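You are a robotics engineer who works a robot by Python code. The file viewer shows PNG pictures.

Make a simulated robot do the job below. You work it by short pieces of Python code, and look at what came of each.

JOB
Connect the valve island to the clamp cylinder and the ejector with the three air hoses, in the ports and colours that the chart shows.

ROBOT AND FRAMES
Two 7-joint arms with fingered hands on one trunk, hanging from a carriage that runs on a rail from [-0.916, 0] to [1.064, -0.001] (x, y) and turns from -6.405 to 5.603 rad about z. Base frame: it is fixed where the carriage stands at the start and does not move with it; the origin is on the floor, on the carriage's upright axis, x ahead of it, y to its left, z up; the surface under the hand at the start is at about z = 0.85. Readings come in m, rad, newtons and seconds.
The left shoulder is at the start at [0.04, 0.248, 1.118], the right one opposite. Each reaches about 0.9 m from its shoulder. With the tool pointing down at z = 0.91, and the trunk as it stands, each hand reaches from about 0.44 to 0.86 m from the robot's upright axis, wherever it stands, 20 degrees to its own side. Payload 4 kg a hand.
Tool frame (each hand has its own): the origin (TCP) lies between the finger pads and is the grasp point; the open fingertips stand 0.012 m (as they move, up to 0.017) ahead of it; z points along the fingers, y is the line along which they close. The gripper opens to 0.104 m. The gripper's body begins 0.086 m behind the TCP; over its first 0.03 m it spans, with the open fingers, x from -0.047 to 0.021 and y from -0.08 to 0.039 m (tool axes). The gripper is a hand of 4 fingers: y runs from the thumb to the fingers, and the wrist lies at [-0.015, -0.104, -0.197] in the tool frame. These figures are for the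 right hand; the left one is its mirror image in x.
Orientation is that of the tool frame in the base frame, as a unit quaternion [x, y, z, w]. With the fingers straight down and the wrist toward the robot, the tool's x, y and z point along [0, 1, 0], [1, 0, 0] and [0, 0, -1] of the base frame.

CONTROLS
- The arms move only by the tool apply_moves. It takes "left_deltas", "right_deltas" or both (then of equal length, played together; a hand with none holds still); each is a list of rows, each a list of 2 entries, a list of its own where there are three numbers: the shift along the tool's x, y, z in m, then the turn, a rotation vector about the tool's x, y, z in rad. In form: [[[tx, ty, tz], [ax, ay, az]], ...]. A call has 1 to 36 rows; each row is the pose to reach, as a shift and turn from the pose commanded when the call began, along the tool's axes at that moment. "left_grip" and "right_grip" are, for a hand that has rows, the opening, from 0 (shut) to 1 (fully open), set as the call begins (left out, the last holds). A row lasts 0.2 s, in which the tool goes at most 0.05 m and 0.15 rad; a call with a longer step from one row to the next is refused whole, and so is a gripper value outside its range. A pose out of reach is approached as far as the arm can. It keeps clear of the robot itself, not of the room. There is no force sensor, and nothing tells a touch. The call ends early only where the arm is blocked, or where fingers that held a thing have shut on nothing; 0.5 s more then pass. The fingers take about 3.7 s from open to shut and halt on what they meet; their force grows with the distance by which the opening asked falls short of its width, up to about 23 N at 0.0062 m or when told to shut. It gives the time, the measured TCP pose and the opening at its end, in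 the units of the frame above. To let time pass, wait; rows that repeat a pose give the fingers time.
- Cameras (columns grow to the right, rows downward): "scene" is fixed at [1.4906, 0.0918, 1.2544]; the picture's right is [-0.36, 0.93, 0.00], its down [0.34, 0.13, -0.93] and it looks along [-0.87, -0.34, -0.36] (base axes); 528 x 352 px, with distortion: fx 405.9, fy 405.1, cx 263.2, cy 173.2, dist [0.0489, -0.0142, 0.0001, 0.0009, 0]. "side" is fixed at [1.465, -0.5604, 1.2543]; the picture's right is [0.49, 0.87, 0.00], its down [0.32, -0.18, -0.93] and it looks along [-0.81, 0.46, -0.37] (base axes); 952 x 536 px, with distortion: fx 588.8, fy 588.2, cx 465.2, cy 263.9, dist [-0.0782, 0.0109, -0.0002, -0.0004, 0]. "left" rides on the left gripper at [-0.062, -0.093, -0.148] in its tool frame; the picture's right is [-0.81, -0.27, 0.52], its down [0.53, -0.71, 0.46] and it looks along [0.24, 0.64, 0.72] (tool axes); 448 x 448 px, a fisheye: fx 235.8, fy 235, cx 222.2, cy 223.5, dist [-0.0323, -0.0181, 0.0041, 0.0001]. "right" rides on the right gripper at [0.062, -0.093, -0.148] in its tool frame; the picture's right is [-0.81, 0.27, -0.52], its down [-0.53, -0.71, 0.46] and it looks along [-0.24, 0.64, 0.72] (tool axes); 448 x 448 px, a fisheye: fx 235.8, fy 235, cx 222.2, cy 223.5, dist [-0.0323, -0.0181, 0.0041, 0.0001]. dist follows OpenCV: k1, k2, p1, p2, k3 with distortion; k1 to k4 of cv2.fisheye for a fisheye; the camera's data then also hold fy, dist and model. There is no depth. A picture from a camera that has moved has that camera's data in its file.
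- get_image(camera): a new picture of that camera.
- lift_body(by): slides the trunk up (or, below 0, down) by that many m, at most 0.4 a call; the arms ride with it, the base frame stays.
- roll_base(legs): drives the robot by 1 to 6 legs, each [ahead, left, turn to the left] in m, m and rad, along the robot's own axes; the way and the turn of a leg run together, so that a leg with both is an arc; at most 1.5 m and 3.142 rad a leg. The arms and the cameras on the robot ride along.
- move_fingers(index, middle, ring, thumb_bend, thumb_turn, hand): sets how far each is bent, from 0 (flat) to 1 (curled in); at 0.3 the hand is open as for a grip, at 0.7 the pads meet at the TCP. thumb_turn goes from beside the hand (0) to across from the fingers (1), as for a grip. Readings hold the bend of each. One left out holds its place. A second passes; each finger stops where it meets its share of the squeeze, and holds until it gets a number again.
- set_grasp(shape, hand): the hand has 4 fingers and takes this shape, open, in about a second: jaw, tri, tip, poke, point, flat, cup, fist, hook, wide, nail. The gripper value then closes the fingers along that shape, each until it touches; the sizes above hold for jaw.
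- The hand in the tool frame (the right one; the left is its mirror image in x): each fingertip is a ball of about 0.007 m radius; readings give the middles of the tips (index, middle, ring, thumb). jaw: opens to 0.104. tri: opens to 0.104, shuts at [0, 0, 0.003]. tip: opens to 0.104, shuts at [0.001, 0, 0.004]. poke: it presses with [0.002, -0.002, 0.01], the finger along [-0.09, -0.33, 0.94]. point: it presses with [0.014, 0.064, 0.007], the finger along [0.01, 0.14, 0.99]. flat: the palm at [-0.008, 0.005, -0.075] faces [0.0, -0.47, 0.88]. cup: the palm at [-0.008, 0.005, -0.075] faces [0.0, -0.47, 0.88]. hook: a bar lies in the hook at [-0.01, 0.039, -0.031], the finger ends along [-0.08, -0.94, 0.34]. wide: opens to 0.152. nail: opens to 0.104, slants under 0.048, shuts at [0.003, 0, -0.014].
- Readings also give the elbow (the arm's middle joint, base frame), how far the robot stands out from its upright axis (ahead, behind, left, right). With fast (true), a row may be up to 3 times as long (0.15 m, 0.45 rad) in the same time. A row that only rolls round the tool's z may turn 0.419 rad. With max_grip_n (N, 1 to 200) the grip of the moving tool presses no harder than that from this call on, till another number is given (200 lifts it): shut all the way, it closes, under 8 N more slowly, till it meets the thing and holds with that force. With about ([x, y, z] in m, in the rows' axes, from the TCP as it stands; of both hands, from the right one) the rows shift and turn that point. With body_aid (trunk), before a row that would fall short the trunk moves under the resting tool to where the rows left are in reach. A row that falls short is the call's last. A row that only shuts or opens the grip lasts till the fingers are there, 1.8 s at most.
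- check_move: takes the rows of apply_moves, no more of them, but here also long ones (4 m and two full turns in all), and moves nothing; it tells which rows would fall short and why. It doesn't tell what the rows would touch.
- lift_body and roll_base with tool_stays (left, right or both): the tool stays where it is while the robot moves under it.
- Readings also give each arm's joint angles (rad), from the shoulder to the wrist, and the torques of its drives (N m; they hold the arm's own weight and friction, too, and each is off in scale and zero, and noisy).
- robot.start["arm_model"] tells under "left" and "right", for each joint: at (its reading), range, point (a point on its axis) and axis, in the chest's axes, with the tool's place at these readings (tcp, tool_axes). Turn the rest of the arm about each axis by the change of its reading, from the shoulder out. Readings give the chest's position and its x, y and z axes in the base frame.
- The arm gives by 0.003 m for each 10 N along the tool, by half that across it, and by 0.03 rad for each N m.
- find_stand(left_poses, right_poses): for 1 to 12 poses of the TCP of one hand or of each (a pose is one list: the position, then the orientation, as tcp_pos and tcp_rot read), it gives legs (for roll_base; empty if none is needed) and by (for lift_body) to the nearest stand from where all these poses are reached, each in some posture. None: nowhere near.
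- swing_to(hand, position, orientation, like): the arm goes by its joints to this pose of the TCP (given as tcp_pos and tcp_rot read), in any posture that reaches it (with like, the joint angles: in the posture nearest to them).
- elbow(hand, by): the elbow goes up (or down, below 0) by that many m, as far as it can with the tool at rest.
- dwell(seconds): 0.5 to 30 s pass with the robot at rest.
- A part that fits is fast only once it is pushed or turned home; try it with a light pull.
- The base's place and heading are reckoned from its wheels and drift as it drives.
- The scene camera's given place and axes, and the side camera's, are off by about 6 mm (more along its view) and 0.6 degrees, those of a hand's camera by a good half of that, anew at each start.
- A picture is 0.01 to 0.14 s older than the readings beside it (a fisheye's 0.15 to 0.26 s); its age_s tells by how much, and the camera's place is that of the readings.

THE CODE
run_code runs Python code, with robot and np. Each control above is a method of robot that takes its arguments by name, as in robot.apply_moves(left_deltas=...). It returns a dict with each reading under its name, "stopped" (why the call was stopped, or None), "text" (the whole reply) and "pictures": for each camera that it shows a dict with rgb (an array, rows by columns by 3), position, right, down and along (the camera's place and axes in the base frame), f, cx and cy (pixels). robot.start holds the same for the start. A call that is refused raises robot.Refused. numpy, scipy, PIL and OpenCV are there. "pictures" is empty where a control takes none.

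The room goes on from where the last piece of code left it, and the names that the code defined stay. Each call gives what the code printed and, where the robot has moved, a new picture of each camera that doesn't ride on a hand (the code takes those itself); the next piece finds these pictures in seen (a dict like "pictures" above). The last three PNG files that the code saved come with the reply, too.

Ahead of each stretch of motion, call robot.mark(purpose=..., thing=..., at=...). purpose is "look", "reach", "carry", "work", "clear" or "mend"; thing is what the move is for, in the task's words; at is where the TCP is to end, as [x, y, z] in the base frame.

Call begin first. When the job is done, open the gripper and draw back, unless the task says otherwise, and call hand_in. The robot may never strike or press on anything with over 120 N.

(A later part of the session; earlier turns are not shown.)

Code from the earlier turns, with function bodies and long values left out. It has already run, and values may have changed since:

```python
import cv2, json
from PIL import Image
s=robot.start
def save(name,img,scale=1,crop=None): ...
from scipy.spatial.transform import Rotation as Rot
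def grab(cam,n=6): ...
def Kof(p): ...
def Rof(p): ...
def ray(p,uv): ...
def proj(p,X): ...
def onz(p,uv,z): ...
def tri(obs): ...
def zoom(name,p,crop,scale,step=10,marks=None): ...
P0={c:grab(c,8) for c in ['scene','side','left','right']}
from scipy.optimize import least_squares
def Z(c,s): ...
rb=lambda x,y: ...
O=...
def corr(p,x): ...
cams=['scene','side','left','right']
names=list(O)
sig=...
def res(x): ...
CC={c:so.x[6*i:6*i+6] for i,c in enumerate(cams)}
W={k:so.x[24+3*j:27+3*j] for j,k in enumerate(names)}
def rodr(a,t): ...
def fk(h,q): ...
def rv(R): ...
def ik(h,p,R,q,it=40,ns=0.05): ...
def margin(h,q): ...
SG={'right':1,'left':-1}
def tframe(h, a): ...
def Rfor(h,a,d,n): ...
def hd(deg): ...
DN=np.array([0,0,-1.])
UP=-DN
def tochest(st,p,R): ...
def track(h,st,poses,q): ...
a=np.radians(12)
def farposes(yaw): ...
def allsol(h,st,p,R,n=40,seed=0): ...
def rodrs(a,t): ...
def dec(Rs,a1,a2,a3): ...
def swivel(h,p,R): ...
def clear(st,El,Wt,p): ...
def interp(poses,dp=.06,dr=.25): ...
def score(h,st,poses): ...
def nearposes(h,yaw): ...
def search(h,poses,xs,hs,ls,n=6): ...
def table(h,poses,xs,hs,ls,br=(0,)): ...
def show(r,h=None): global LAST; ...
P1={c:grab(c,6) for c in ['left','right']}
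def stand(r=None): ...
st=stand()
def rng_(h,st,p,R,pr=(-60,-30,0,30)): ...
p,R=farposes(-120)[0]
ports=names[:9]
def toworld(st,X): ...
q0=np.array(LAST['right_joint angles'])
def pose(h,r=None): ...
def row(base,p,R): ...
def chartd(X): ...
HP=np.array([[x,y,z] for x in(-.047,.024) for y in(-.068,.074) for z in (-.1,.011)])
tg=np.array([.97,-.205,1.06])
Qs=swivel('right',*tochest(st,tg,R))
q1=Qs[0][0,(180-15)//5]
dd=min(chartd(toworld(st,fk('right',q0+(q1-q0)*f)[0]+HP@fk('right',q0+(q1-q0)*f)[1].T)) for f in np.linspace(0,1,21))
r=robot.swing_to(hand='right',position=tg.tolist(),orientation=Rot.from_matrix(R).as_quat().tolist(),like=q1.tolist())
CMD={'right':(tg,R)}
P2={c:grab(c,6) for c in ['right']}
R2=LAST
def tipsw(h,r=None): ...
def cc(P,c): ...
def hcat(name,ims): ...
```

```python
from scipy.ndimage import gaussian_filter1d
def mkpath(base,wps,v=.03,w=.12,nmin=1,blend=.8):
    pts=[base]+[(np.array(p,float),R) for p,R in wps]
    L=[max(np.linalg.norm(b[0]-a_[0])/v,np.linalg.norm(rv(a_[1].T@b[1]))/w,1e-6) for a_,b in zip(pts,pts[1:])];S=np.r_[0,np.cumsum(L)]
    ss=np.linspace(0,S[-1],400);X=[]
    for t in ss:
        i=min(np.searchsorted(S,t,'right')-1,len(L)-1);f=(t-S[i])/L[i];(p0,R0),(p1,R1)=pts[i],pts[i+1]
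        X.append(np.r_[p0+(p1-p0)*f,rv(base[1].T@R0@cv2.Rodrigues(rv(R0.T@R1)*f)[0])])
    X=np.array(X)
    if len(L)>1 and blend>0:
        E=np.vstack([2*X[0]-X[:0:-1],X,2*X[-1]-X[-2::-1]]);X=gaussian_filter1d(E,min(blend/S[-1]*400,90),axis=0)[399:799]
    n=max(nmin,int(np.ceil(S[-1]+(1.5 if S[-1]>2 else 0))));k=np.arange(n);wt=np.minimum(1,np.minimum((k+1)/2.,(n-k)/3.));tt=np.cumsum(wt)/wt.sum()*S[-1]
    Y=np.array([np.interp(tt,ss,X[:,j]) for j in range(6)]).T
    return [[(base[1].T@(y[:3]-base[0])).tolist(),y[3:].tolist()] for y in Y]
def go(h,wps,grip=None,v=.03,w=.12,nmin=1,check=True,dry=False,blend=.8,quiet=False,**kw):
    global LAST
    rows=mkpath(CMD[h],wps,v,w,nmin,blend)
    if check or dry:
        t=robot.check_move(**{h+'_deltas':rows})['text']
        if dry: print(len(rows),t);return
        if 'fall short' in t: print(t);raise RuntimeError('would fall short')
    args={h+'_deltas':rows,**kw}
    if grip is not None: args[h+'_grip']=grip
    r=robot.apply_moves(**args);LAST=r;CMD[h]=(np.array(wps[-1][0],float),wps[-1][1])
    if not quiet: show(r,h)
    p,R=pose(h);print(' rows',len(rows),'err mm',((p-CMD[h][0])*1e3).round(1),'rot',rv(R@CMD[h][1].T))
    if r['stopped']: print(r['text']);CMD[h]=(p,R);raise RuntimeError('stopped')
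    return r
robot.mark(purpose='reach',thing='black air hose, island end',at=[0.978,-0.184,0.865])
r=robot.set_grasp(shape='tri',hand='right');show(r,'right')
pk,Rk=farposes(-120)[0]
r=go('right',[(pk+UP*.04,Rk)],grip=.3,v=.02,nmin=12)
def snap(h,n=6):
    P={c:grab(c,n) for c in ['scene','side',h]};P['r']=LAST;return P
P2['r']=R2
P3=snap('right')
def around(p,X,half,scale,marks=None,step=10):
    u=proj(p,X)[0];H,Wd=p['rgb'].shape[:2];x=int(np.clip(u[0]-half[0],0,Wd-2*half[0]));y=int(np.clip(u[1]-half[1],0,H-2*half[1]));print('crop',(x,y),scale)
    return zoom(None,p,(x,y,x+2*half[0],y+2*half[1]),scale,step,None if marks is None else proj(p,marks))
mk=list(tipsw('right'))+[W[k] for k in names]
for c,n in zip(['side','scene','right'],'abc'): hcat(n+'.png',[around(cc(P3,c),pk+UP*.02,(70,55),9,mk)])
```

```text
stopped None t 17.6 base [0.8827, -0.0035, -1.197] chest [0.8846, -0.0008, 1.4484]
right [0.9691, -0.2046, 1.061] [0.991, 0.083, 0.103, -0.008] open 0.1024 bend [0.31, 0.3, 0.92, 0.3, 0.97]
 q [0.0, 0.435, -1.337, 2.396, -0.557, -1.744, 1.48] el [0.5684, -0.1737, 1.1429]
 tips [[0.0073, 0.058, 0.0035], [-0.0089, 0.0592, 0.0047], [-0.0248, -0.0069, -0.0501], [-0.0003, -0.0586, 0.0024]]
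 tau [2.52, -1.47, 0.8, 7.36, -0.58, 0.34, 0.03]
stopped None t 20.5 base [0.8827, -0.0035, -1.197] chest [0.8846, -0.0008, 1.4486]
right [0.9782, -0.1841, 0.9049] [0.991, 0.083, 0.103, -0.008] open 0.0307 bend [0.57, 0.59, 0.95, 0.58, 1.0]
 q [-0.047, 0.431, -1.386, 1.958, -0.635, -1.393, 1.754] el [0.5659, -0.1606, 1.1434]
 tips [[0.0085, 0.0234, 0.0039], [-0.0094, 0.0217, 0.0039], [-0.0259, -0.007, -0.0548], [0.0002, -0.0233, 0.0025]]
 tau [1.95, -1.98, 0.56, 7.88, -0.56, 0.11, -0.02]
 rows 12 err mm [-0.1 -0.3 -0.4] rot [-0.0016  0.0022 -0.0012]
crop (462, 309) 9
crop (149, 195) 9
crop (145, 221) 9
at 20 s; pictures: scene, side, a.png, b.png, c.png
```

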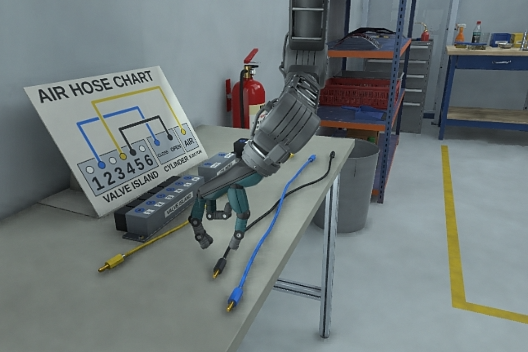

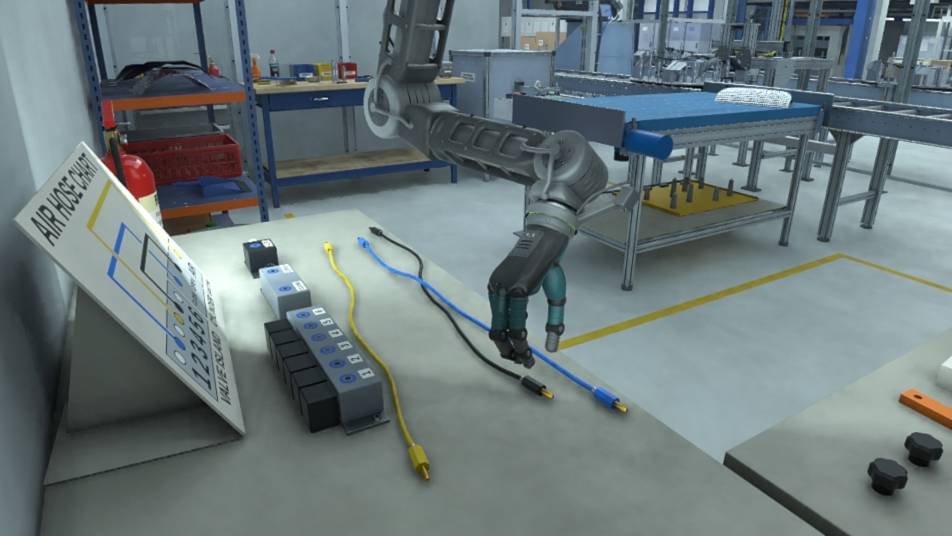

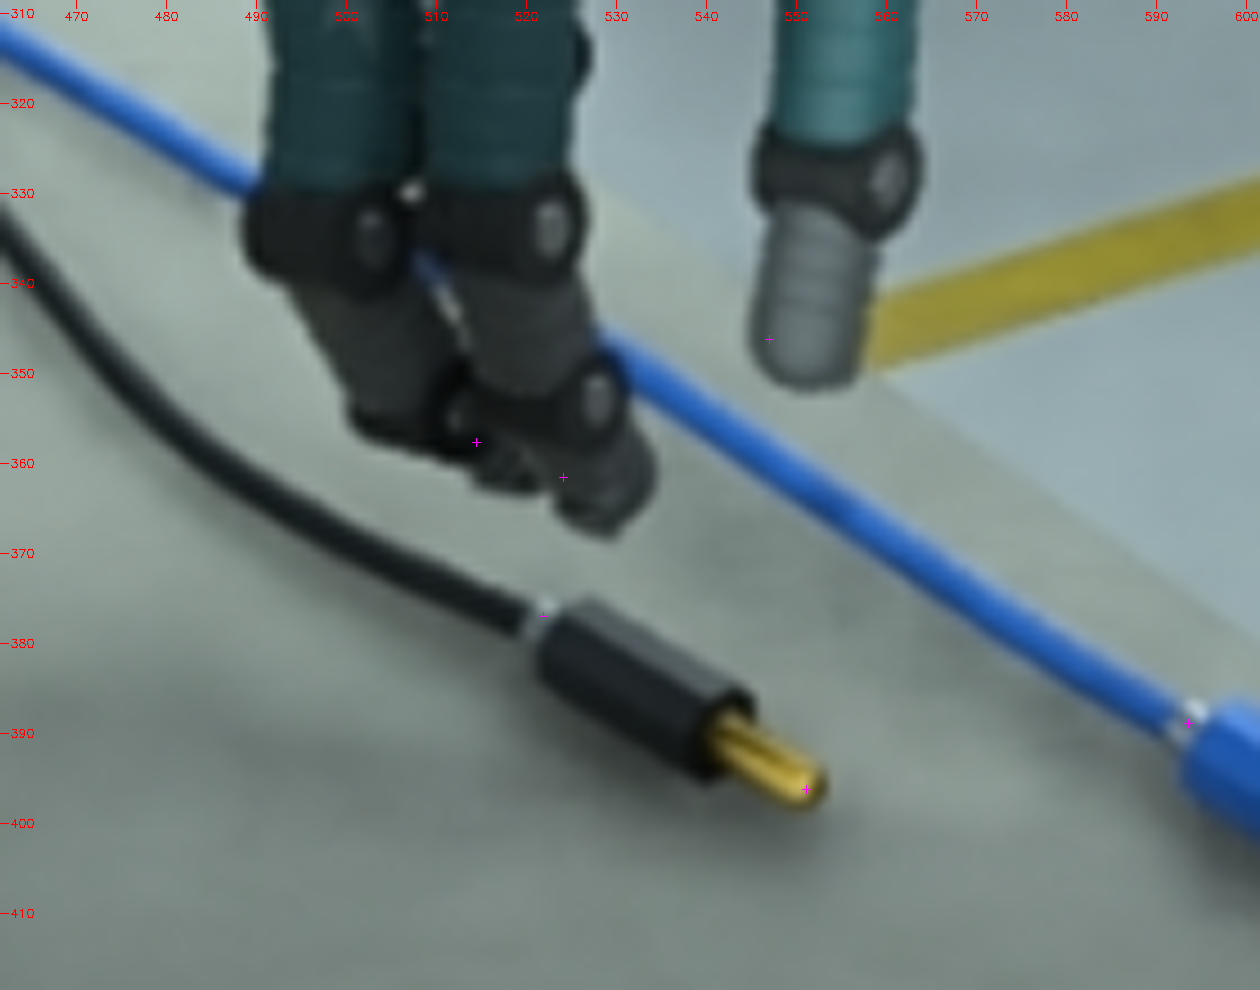

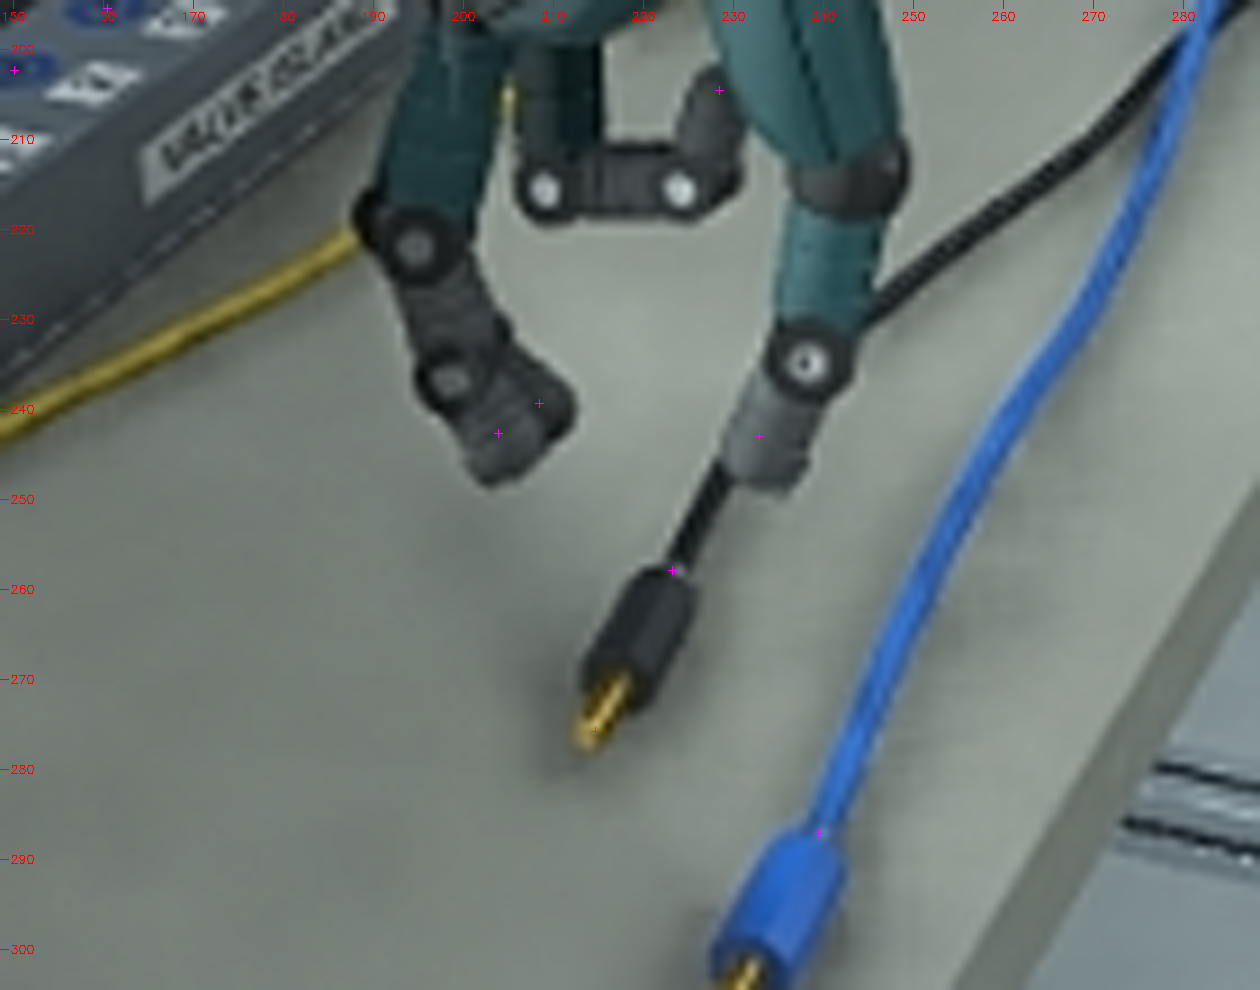

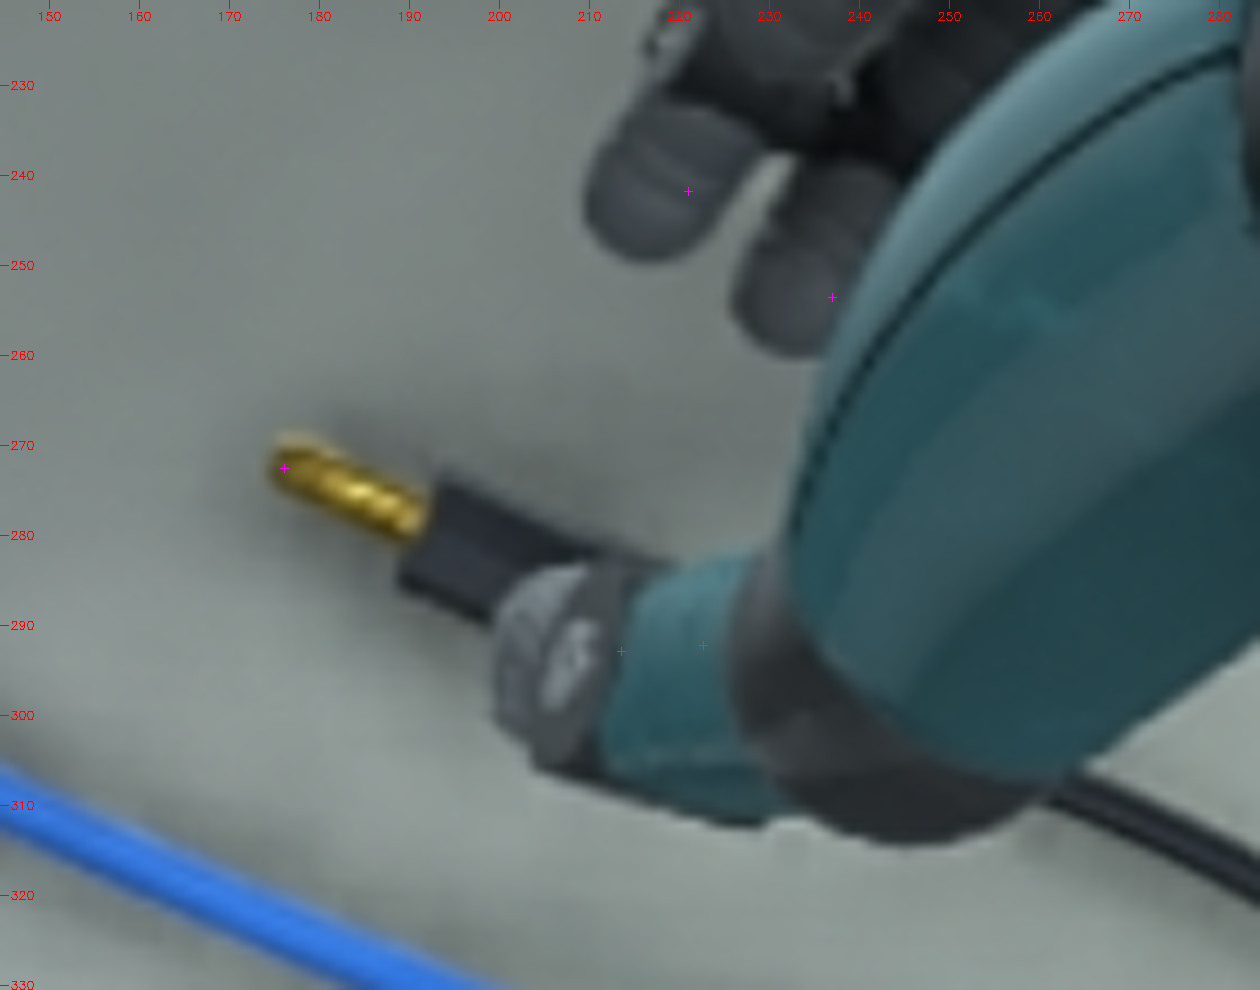

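```python
P0['r']=s
P1['r']={'left_tcp_pos':[1.0985,-0.5317,1.5212],'left_tcp_rot':[0.982,0.187,0.001,0.001],'right_tcp_pos':[0.6636,-0.4831,1.482],'right_tcp_rot':[0.983,0.185,0,0]}
for P in (P0,P1,P2,P3):
    for h in ('left','right'):
        if h in P:
            p,R=pose(h,P['r']);print(h,R.T@(P[h]['position']-p),rv(R.T@Rof(P[h])))
print(LAST['right_tcp_rot'],type(LAST['right_tcp_rot']))
from scipy.ndimage import map_coordinates
from scipy.spatial import ConvexHull
DIM=dict(w=.014,Lb=.030,Ls=.019,rs=.003)
def plugpts(F,d,u,D):
    u=u-d*(u@d);u=u/np.linalg.norm(u);v=np.cross(d,u);an=np.pi/8+np.arange(8)*np.pi/4;ring=(np.outer(np.cos(an),u)+np.outer(np.sin(an),v))*D['w']/2/np.cos(np.pi/8)
    return np.vstack([F+ring,F+ring-d*D['Lb']])
def outlines(p,F,d,u,D=DIM):
    B=proj(p,plugpts(F,d,u,D));B=B[ConvexHull(B).vertices]
    c=F+d*(D['Ls']-D['rs']);w=c-p['position'];w/=np.linalg.norm(w);e1=np.cross(w,d);e1/=np.linalg.norm(e1);e2=np.cross(w,e1);e3=np.cross(d,e1);an=np.arange(24)*np.pi/12
    S=proj(p,np.vstack([c+D['rs']*(np.outer(np.cos(an),e1)+np.outer(np.sin(an),e2)),F+D['rs']*(np.outer(np.cos(an),e1)+np.outer(np.sin(an),e3))]));S=S[ConvexHull(S).vertices]
    return B,S
def sdist(poly,X):
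    e=np.roll(poly,-1,0)-poly;n=np.c_[e[:,1],-e[:,0]];n/=np.linalg.norm(n,axis=1)[:,None]+1e-12
    return (X@n.T-(poly*n).sum(1)).max(1)
def samples(poly,ds=.7):
    e=np.roll(poly,-1,0)-poly;l=np.linalg.norm(e,axis=1);S=np.r_[0,np.cumsum(l)];t=np.arange(0,S[-1],ds);i=np.searchsorted(S,t,'right')-1
    return poly[i]+e[i]*((t-S[i])/l[i])[:,None],np.c_[e[i,1],-e[i,0]]/l[i,None]
def edges(img,X,N,rad,chan=None):
    t=np.arange(-rad-.5,rad+.51,.125);G=X[:,None]+N[:,None]*t[None,:,None]
    V=np.stack([map_coordinates(img[:,:,k].astype(float),[G[...,1],G[...,0]],order=3,mode='nearest') for k in range(3)],-1)
    g=V[:,:-8]-V[:,8:];g=np.linalg.norm(g,axis=2) if chan is None else g@np.array(chan,float);tt=t[4:-4];j=g.argmax(1);ok=(j>0)&(j<len(tt)-1)&(g.max(1)>8)
    return (X+N*tt[j,None])[ok]
def plugedges(p,F,d,u,rad,D=DIM,body=True,mask=None):
    B,S=outlines(p,F,d,u,D);Xb,Nb=samples(B);Xs,Ns=samples(S);kb=sdist(S,Xb)>1.5;ks=sdist(B,Xs)>1.5
    if mask is not None: kb&=mask(Xb);ks&=mask(Xs)
    if not body: kb&=False
    z=np.zeros((0,2))
    return (edges(p['rgb'],Xb[kb],Nb[kb],rad) if kb.any() else z),(edges(p['rgb'],Xs[ks],Ns[ks],rad,(0.25,0.25,-1)) if ks.any() else z)
def drawplug(p,plugs,X,half,scale,pts=None,marks=None,step=10):
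    u=proj(p,X)[0];H,Wd=p['rgb'].shape[:2];x=int(np.clip(u[0]-half[0],0,Wd-2*half[0]));y=int(np.clip(u[1]-half[1],0,H-2*half[1]));print('crop',(x,y),scale,end='; ')
    im=zoom(None,p,(x,y,x+2*half[0],y+2*half[1]),scale,step,None if marks is None else proj(p,marks));f=lambda U:(((U-[x,y]+.5)*scale-.5)).round().astype(np.int32)
    for F,d,u in plugs:
        for o in outlines(p,F,d,u,DIM): cv2.polylines(im,[f(o)],True,(255,60,60),1)
    if pts is not None:
        for q in f(pts): cv2.circle(im,tuple(map(int,q)),1,(0,255,0),-1)
    return im
# first pass: hand-picked points and fingertips
z2s=Z((440,170),10);z2c=Z((150,105),12);z2r=Z((85,195),7);z3s=Z((462,309),9);z3c=Z((149,195),9);z3r=Z((145,221),9);z1r=Z((0,235),5);z1l=Z((315,305),7)
SN={0:P0,1:P1,2:P2,3:P3};STAND={0:0,1:1,2:1,3:1}
OBS=[(0,c,k,uv,.2 if k in ports else .7) for k in O for c,uv in O[k].items()]
for k,xy in zip(ports,[(262,209),(292,258),(325,306),(359,356),(395,405),(431,454),(542,583),(636,681),(802,826)]): OBS.append((1,'right',k,z1r(*xy),.25))
for k,xy in zip(ports,[(470,349),(541,330),(612,311),(681,290),(746,268),(809,244)]): OBS.append((1,'left',k,z1l(*xy),.25))
for k,xy in {'yF_tip':(692,199),'yF_col':(811,303),'bF_tip':(72,868),'bF_col':(246,986),'kF_tip':(446,858),'kF_col':(635,949)}.items(): OBS.append((2,'right',k,z2r(*xy),.5))
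OBS.append((3,'right','kF_tip',z3r(295,462),.5))
TIP=[(2,'right','right',0,z2r(1022,140),.5),(2,'right','right',1,z2r(1119,206),.5),(3,'right','right',0,z3r(648,198),.4),(3,'right','right',1,z3r(795,295),.4),
(3,'side','right',3,z3s(806,338),.7),(3,'side','right',0,z3s(603,474),.7),(3,'scene','right',3,z3c(757,447),.6),(3,'scene','right',1,z3c(541,408),.6),(3,'scene','right',0,z3c(505,440),.7),
(2,'side','right',0,z2s(455,675),.8),(2,'scene','right',3,z2c(1108,565),.8),(2,'side','right',3,z2s(1205,460),1.)]
def drift(p,x,piv):
    q=dict(p);Rz=rodr(UP,x[2]);q['position']=Rz@(p['position']-piv)+piv+[x[0],x[1],0]
    for k in ('right','down','along'): q[k]=Rz@p[k]
    return q
CUR=1;PIV={0:np.zeros(3),1:np.array([.88,0,0])}
def BA(verbose=True):
    global CC,DR,PN
    nm=sorted({o[2] for o in OBS});sts=[k for k in PIV if k!=CUR];hp=sorted({(o[0],o[1]) for o in OBS if o[1] in SG})
    def unpack(x):
        C={c:x[6*i:6*i+6] for i,c in enumerate(cams)};i=24;D={CUR:np.zeros(3)};N={};X={}
        for k in sts: D[k]=x[i:i+3];i+=3
        for k in hp: N[k]=x[i:i+6];i+=6
        for k in nm: X[k]=x[i:i+3];i+=3
        return C,D,N,X
    def res(x,rep=False):
        C,D,N,X=unpack(x);r=[C[c]/sig[c] for c in cams]+[D[k]/[.01,.01,.02] for k in sts]+[N[k]/([.0005]*3+[.001]*3) for k in hp];cache={}
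        for i,c,k,uv,sg in OBS:
            if (i,c) not in cache: cache[i,c]=drift(corr(SN[i][c],C[c]+N[i,c]),D[STAND[i]],PIV[STAND[i]]) if c in SG else corr(P0[c],C[c])
            e=proj(cache[i,c],X[k])[0]-uv;r.append(e/sg)
            if rep and abs(e/sg).max()>2: print(i,c,k,e.round(2))
        for i,c,h,j,uv,sg in TIP:
            T=tipsw(h,SN[i]['r'])[j]
            if c not in SG: dd=D[STAND[i]];pv=PIV[STAND[i]];T=rodr(UP,dd[2])@(T-pv)+pv+[dd[0],dd[1],0]
            e=proj(corr(SN[i][c],C[c]),T)[0]-uv;r.append(e/sg)
            if rep and abs(e/sg).max()>1.2: print('tip',i,c,j,e.round(2))
        zs=np.array([X[k][2] for k in ports]);r.append((zs-zs.mean())/.0001)
        return np.concatenate(r)
    x0=np.concatenate([CC[c] for c in cams]+[np.zeros(3*len(sts)+6*len(hp))]+[W[k] for k in nm])
    so=least_squares(res,x0,x_scale=.001,loss='soft_l1',f_scale=2);CC,DR,PN,X=unpack(so.x);W.update(X)
    if verbose:
        res(so.x,True);print('cost',so.cost,CC,DR)
        for k in nm: print(k,W[k],end='; ')
BA()
```

```text
left [-0.0628 -0.0935 -0.1463] [-0.5863 -0.8425 -2.4875]
right [ 0.0632 -0.0911 -0.1482] [-0.5819  0.8422  2.4864]
left [-0.0625 -0.0937 -0.1483] [-0.5822 -0.8392 -2.4876]
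right [ 0.0635 -0.092  -0.1474] [-0.5846  0.8443  2.4871]
right [ 0.0639 -0.0927 -0.1475] [-0.583   0.8427  2.4842]
right [ 0.0638 -0.0929 -0.1479] [-0.5817  0.841   2.4873]
[0.991, 0.083, 0.103, -0.008] <class 'list'>
0 scene yF_col [-1.66 -0.48]
2 right yF_col [1.28 0.44]
tip 2 right 1 [-0.43  0.62]
tip 3 right 0 [-0.02 -1.1 ]
tip 2 side 0 [1.02 0.15]
cost 57.73001493740496 {'scene': array([-0.0049,  0.0037, -0.0054, -0.0049,  0.0124,  0.0143]), 'side': array([-0.0057, -0.0004,  0.0072, -0.0013,  0.0129,  0.0016]), 'left': array([ 0.0005, -0.0017, -0.0021, -0.003 ,  0.0018, -0.0019]), 'right': array([ 0.0049,  0.001 , -0.0016,  0.0044, -0.0083, -0.002 ])} {1: array([0., 0., 0.]), 0: array([-0.0007,  0.0111, -0.0163])}
air [ 0.4088 -0.3882  0.8955]; bF_col [ 1.0246 -0.1304  0.8596]; bF_tip [ 1.0716 -0.1264  0.8567]; bN_col [ 0.4063 -0.1759  0.8577]; bN_tip [ 0.3604 -0.1729  0.8548]; cbl [ 0.7078 -0.4093  0.8948]; cbr [ 0.7079 -0.3592  0.8946]; close [ 0.6293 -0.3903  0.8955]; ctl [ 0.9302 -0.4106  0.8937]; ctr [ 0.9308 -0.3607  0.8939]; kF_col [ 0.9603 -0.1887  0.8594]; kF_tip [ 1.0069 -0.182   0.8569]; kN_col [ 0.3527 -0.1236  0.8575]; kN_tip [ 0.3079 -0.1281  0.857 ]; open [ 0.5489 -0.3892  0.8955]; p1 [ 0.9103 -0.3927  0.8955]; p2 [ 0.8743 -0.3925  0.8955]; p3 [ 0.8381 -0.3921  0.8955]; p4 [ 0.8018 -0.3918  0.8955]; p5 [ 0.7658 -0.3914  0.8955]; p6 [ 0.7294 -0.391   0.8955]; yF_col [ 1.0096 -0.3608  0.8599]; yF_tip [ 1.056  -0.3694  0.8564]; yN_col [ 0.4008 -0.2484  0.8576]; yN_tip [ 0.3553 -0.2398  0.8557];
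at 20 s; pictures: none, as the robot has not moved
```

```python
def cam(i,c):
    if c in SG: return drift(corr(SN[i][c],CC[c]+PN.get((i,c),0)),DR[STAND[i]],PIV[STAND[i]])
    return corr(SN[i][c],CC[c])
def unit(v): v=np.array(v,float);return v/np.linalg.norm(v)
def fitplug(views,F,d,u,dims=False,flat=True,rads=(2.5,1.5,1,1),off=.4,prior=None):
    D=dict(DIM);offs=np.zeros((len(views),2))
    F0,d0,u0=F.copy(),unit(d),u.copy();x=np.r_[np.zeros(6),offs.ravel(),np.zeros(4)]
    def un(x):
        Rr=cv2.Rodrigues(x[3:6]*30)[0];return F0+x[:3],Rr@d0,Rr@u0,x[6:-4].reshape(-1,2)*1e3,{k:DIM[k]+x[-4+j] for j,k in enumerate(DIM)}
    def sh(p,o): q=dict(p);q['cx']=p['cx']+o[0];q['cy']=p['cy']+o[1];return q
    for rad in rads:
        F,d,u,o,D=un(x);E=[plugedges(sh(v[0],o[i]),F,d,u,rad,D,*v[1:]) for i,v in enumerate(views)]
        def res(x):
            F,d,u,o,D=un(x);r=[o.ravel()/off,x[-4:]/(.003 if dims else 1e-6),x[:3]/.005,x[3:6]*30/.2]
            if flat: r.append([d[2]/.01,np.cross(d,UP)@u/.1])
            if prior: r.append(prior(F,d,u))
            for i,v in enumerate(views):
                B,S=outlines(sh(v[0],o[i]),F,d,u,D)
                for poly,e in zip((B,S),E[i]):
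                    if len(e): q=sdist(poly,e)/.3;r.append(.5*np.sign(q)*np.sqrt(np.log1p(q*q)))
            return np.concatenate(r)
        x=least_squares(res,x,x_scale=.001,diff_step=None).x
    F,d,u,o,D=un(x);return F,d,u,o,D,E
PL={}
for k in ['kF','yF','bF']:
    d=W[k+'_tip']-W[k+'_col'];d[2]=0;d=unit(d);F=W[k+'_tip']-d*.016
    V=[(cam(0,'side'),),(cam(0,'scene'),),(cam(2,'right'),),(cam(3,'right'),True,(lambda X:X[:,0]<199) if k=='kF' else None)]
    if k=='yF': V=V[:3]
    F,d,u,o,D,E=fitplug(V,F,d,UP,dims=True);PL[k]=(F,d,u);print(k,F,d,u,o.round(2).tolist(),{a_:round(float(b),4) for a_,b in D.items()})
    ims=[drawplug(v[0],[PL[k]],F-d*.005,(28,24),12,np.vstack(e)) for v,e in zip(V,E)];ims+=[ims[0]*0]*(4-len(ims));print()
    Image.fromarray(np.vstack([np.hstack(ims[:2]),np.hstack(ims[2:])])).save(k+'.png')
```

```text
kF [ 0.992  -0.184   0.8569] [ 0.9875  0.1577 -0.0076] [ 0.008 -0.002  1.   ] [[0.19, 0.03], [0.03, 0.1], [0.06, 0.33], [0.13, -0.25]] {'w': 0.0136, 'Lb': 0.028, 'Ls': 0.0173, 'rs': 0.0029}
crop (510, 364) 12; crop (190, 244) 12; crop (131, 298) 12; crop (167, 257) 12; 
yF [ 1.0412 -0.3664  0.8571] [ 0.9812 -0.1932 -0.0015] [-0.0091 -0.0539  0.9985] [[0.03, 0.14], [0.09, -0.22], [-0.04, -0.05]] {'w': 0.013, 'Lb': 0.0282, 'Ls': 0.0175, 'rs': 0.0034}
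crop (392, 439) 12; crop (81, 239) 12; crop (162, 205) 12; 
bF [ 1.0559 -0.1273  0.8569] [ 0.9953  0.0972 -0.002 ] [ 0.0034 -0.0138  0.9999] [[0.11, -0.2], [-0.25, 0.07], [-0.24, 0.27], [0.21, -0.01]] {'w': 0.0138, 'Lb': 0.0269, 'Ls': 0.0175, 'rs': 0.0026}
crop (583, 376) 12; crop (205, 275) 12; crop (77, 302) 12; crop (78, 263) 12;
at 20 s; pictures: kF.png, yF.png, bF.png
```

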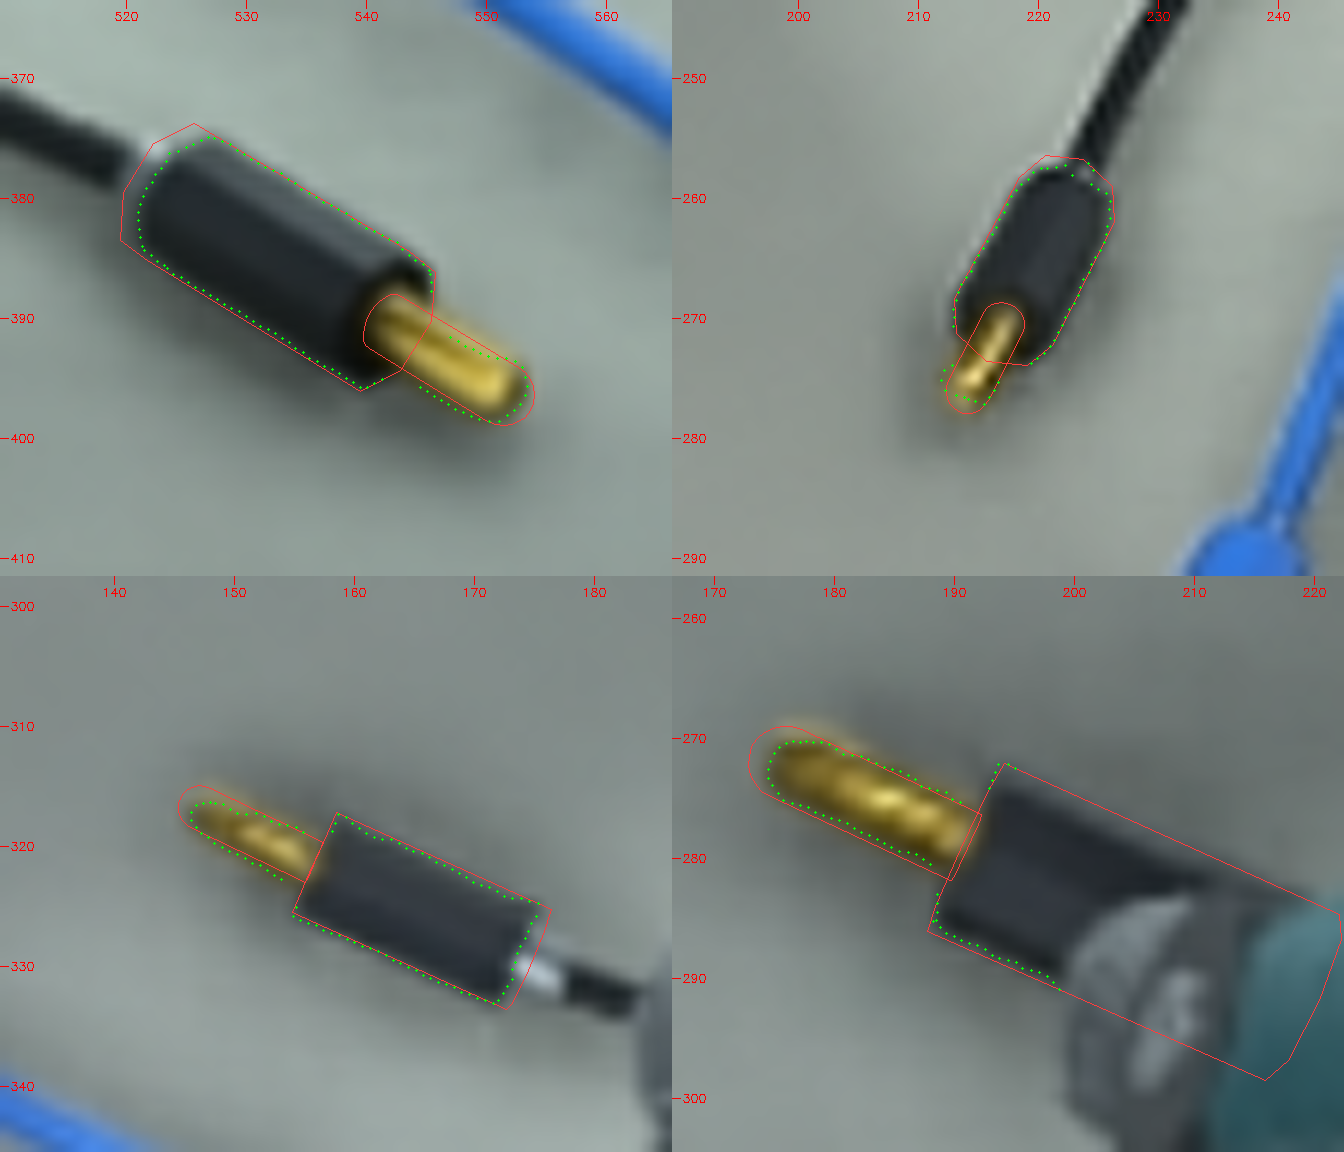

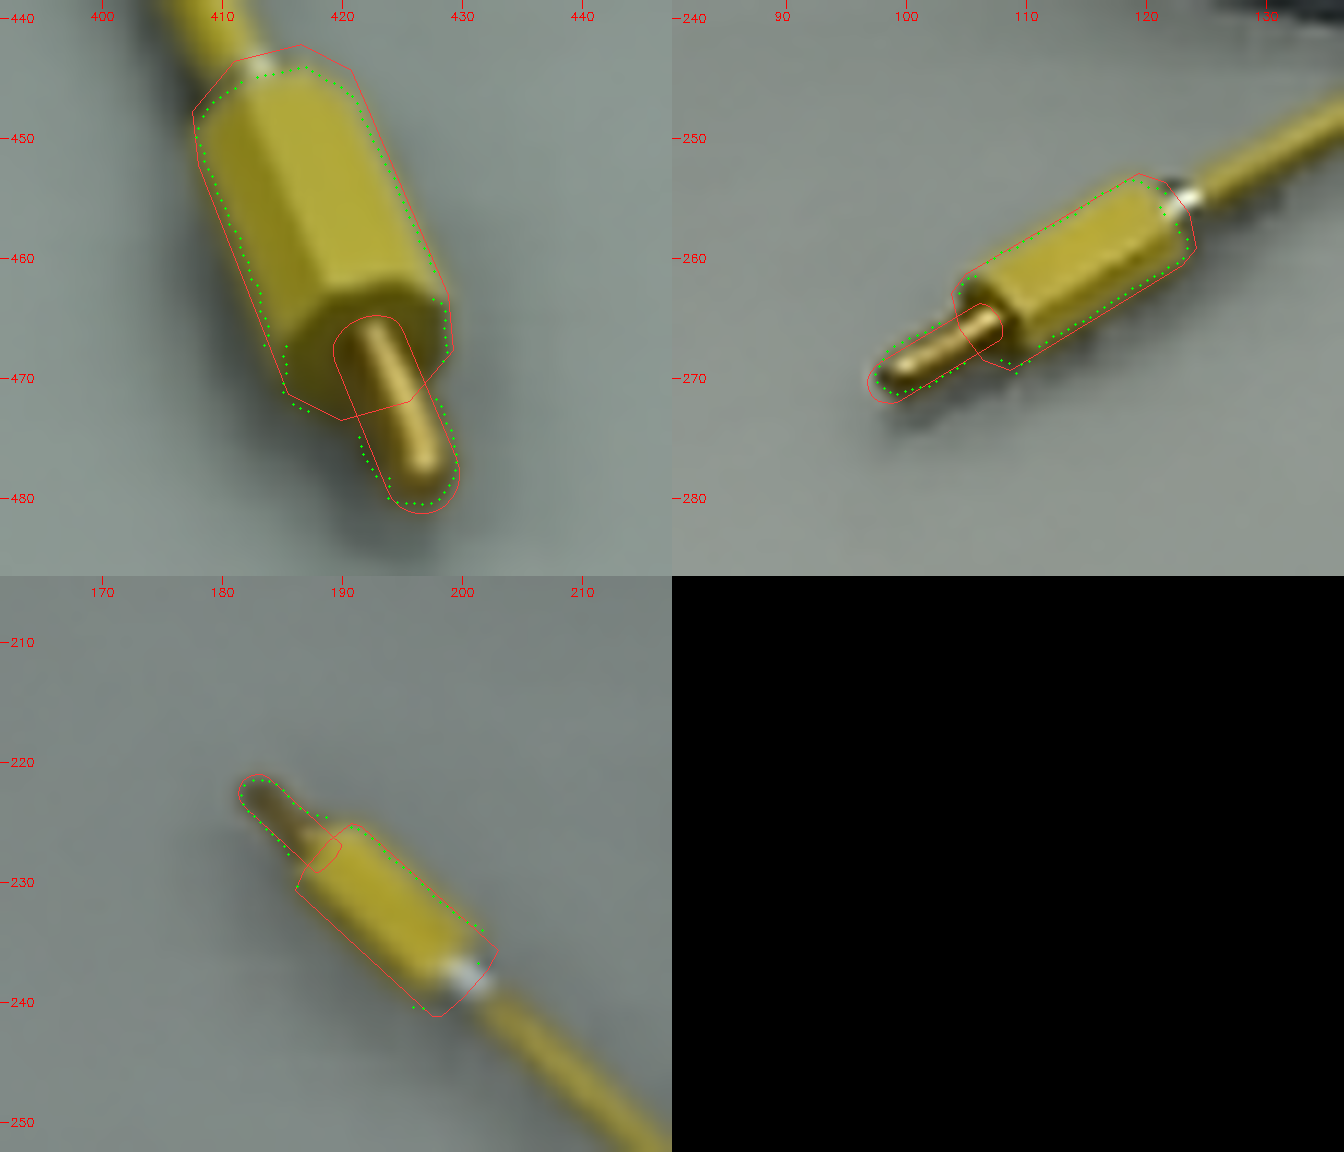

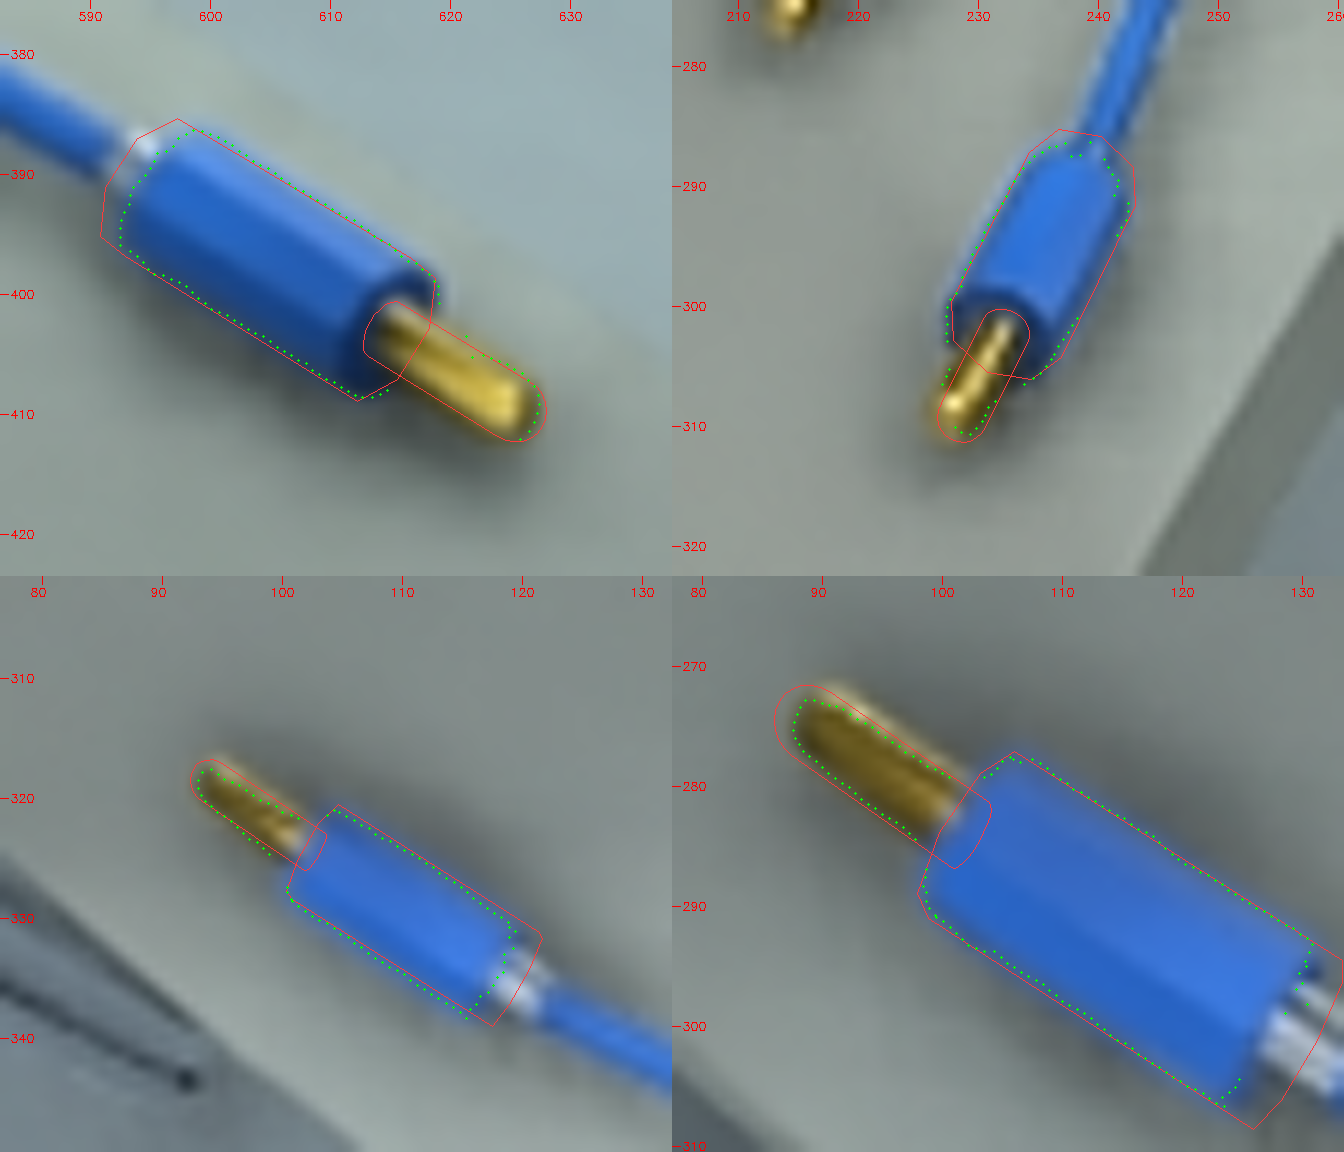

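```python
DIM.update(w=.0138,Lb=.028,Ls=.0177,rs=.003)
def grasppose(h,F,d,z=.8632,fd=.0176):
    d=unit([d[0],d[1],0]);p=F-d*fd;p[2]=z;return p,Rfor(h,a,d,DN)
pg,Rg=grasppose('right',*PL['kF'][:2]);print(pg,a)
r=go('right',[(pg+UP*.015,Rg),(pg,Rg)],v=.012)
def newsnap(h,n=6):
    i=max(SN)+1;SN[i]=snap(h,n);SN[i]['cmd']=dict(CMD);STAND[i]=CUR;print('snap',i);return i
def look(i,h,X,plugs=[],marks=None,name='a.png',half=(36,30),scale=10):
    ims=[drawplug(cam(i,c),plugs,X,half,scale,None,marks) for c in ('side','scene',h)];print()
    ims.append(cv2.resize(SN[i][h]['rgb'],(ims[0].shape[0],)*2));ims[3]=np.pad(ims[3],((0,0),(0,ims[0].shape[1]-ims[3].shape[1]),(0,0)))
    Image.fromarray(np.vstack([np.hstack(ims[:2]),np.hstack(ims[2:])])).save(name)
i=newsnap('right');look(i,'right',pg,[PL['kF']],tipsw('right'))
```

```text
[ 0.9747 -0.1868  0.8632] 0.20943951023931956
stopped None t 22.2 base [0.8827, -0.0035, -1.197] chest [0.8846, -0.0008, 1.449]
right [0.9751, -0.1876, 0.8631] [0.991, 0.079, 0.104, -0.007] open 0.0307 bend [0.57, 0.59, 0.95, 0.58, 1.0]
 q [-0.038, 0.417, -1.389, 1.827, -0.648, -1.306, 1.834] el [0.5644, -0.1619, 1.1387]
 tips [[0.0085, 0.0234, 0.0039], [-0.009, 0.0224, 0.0028], [-0.0259, -0.007, -0.0548], [0.0002, -0.0233, 0.0025]]
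 tau [1.5, -1.12, 0.35, 7.01, -0.46, 0.02, -0.01]
 rows 6 err mm [ 0.4 -0.8 -0.1] rot [-0.0026  0.0001  0.0005]
snap 4
crop (495, 349) 10; crop (184, 231) 10; crop (180, 238) 10;
at 22 s; pictures: scene, side, a.png
```

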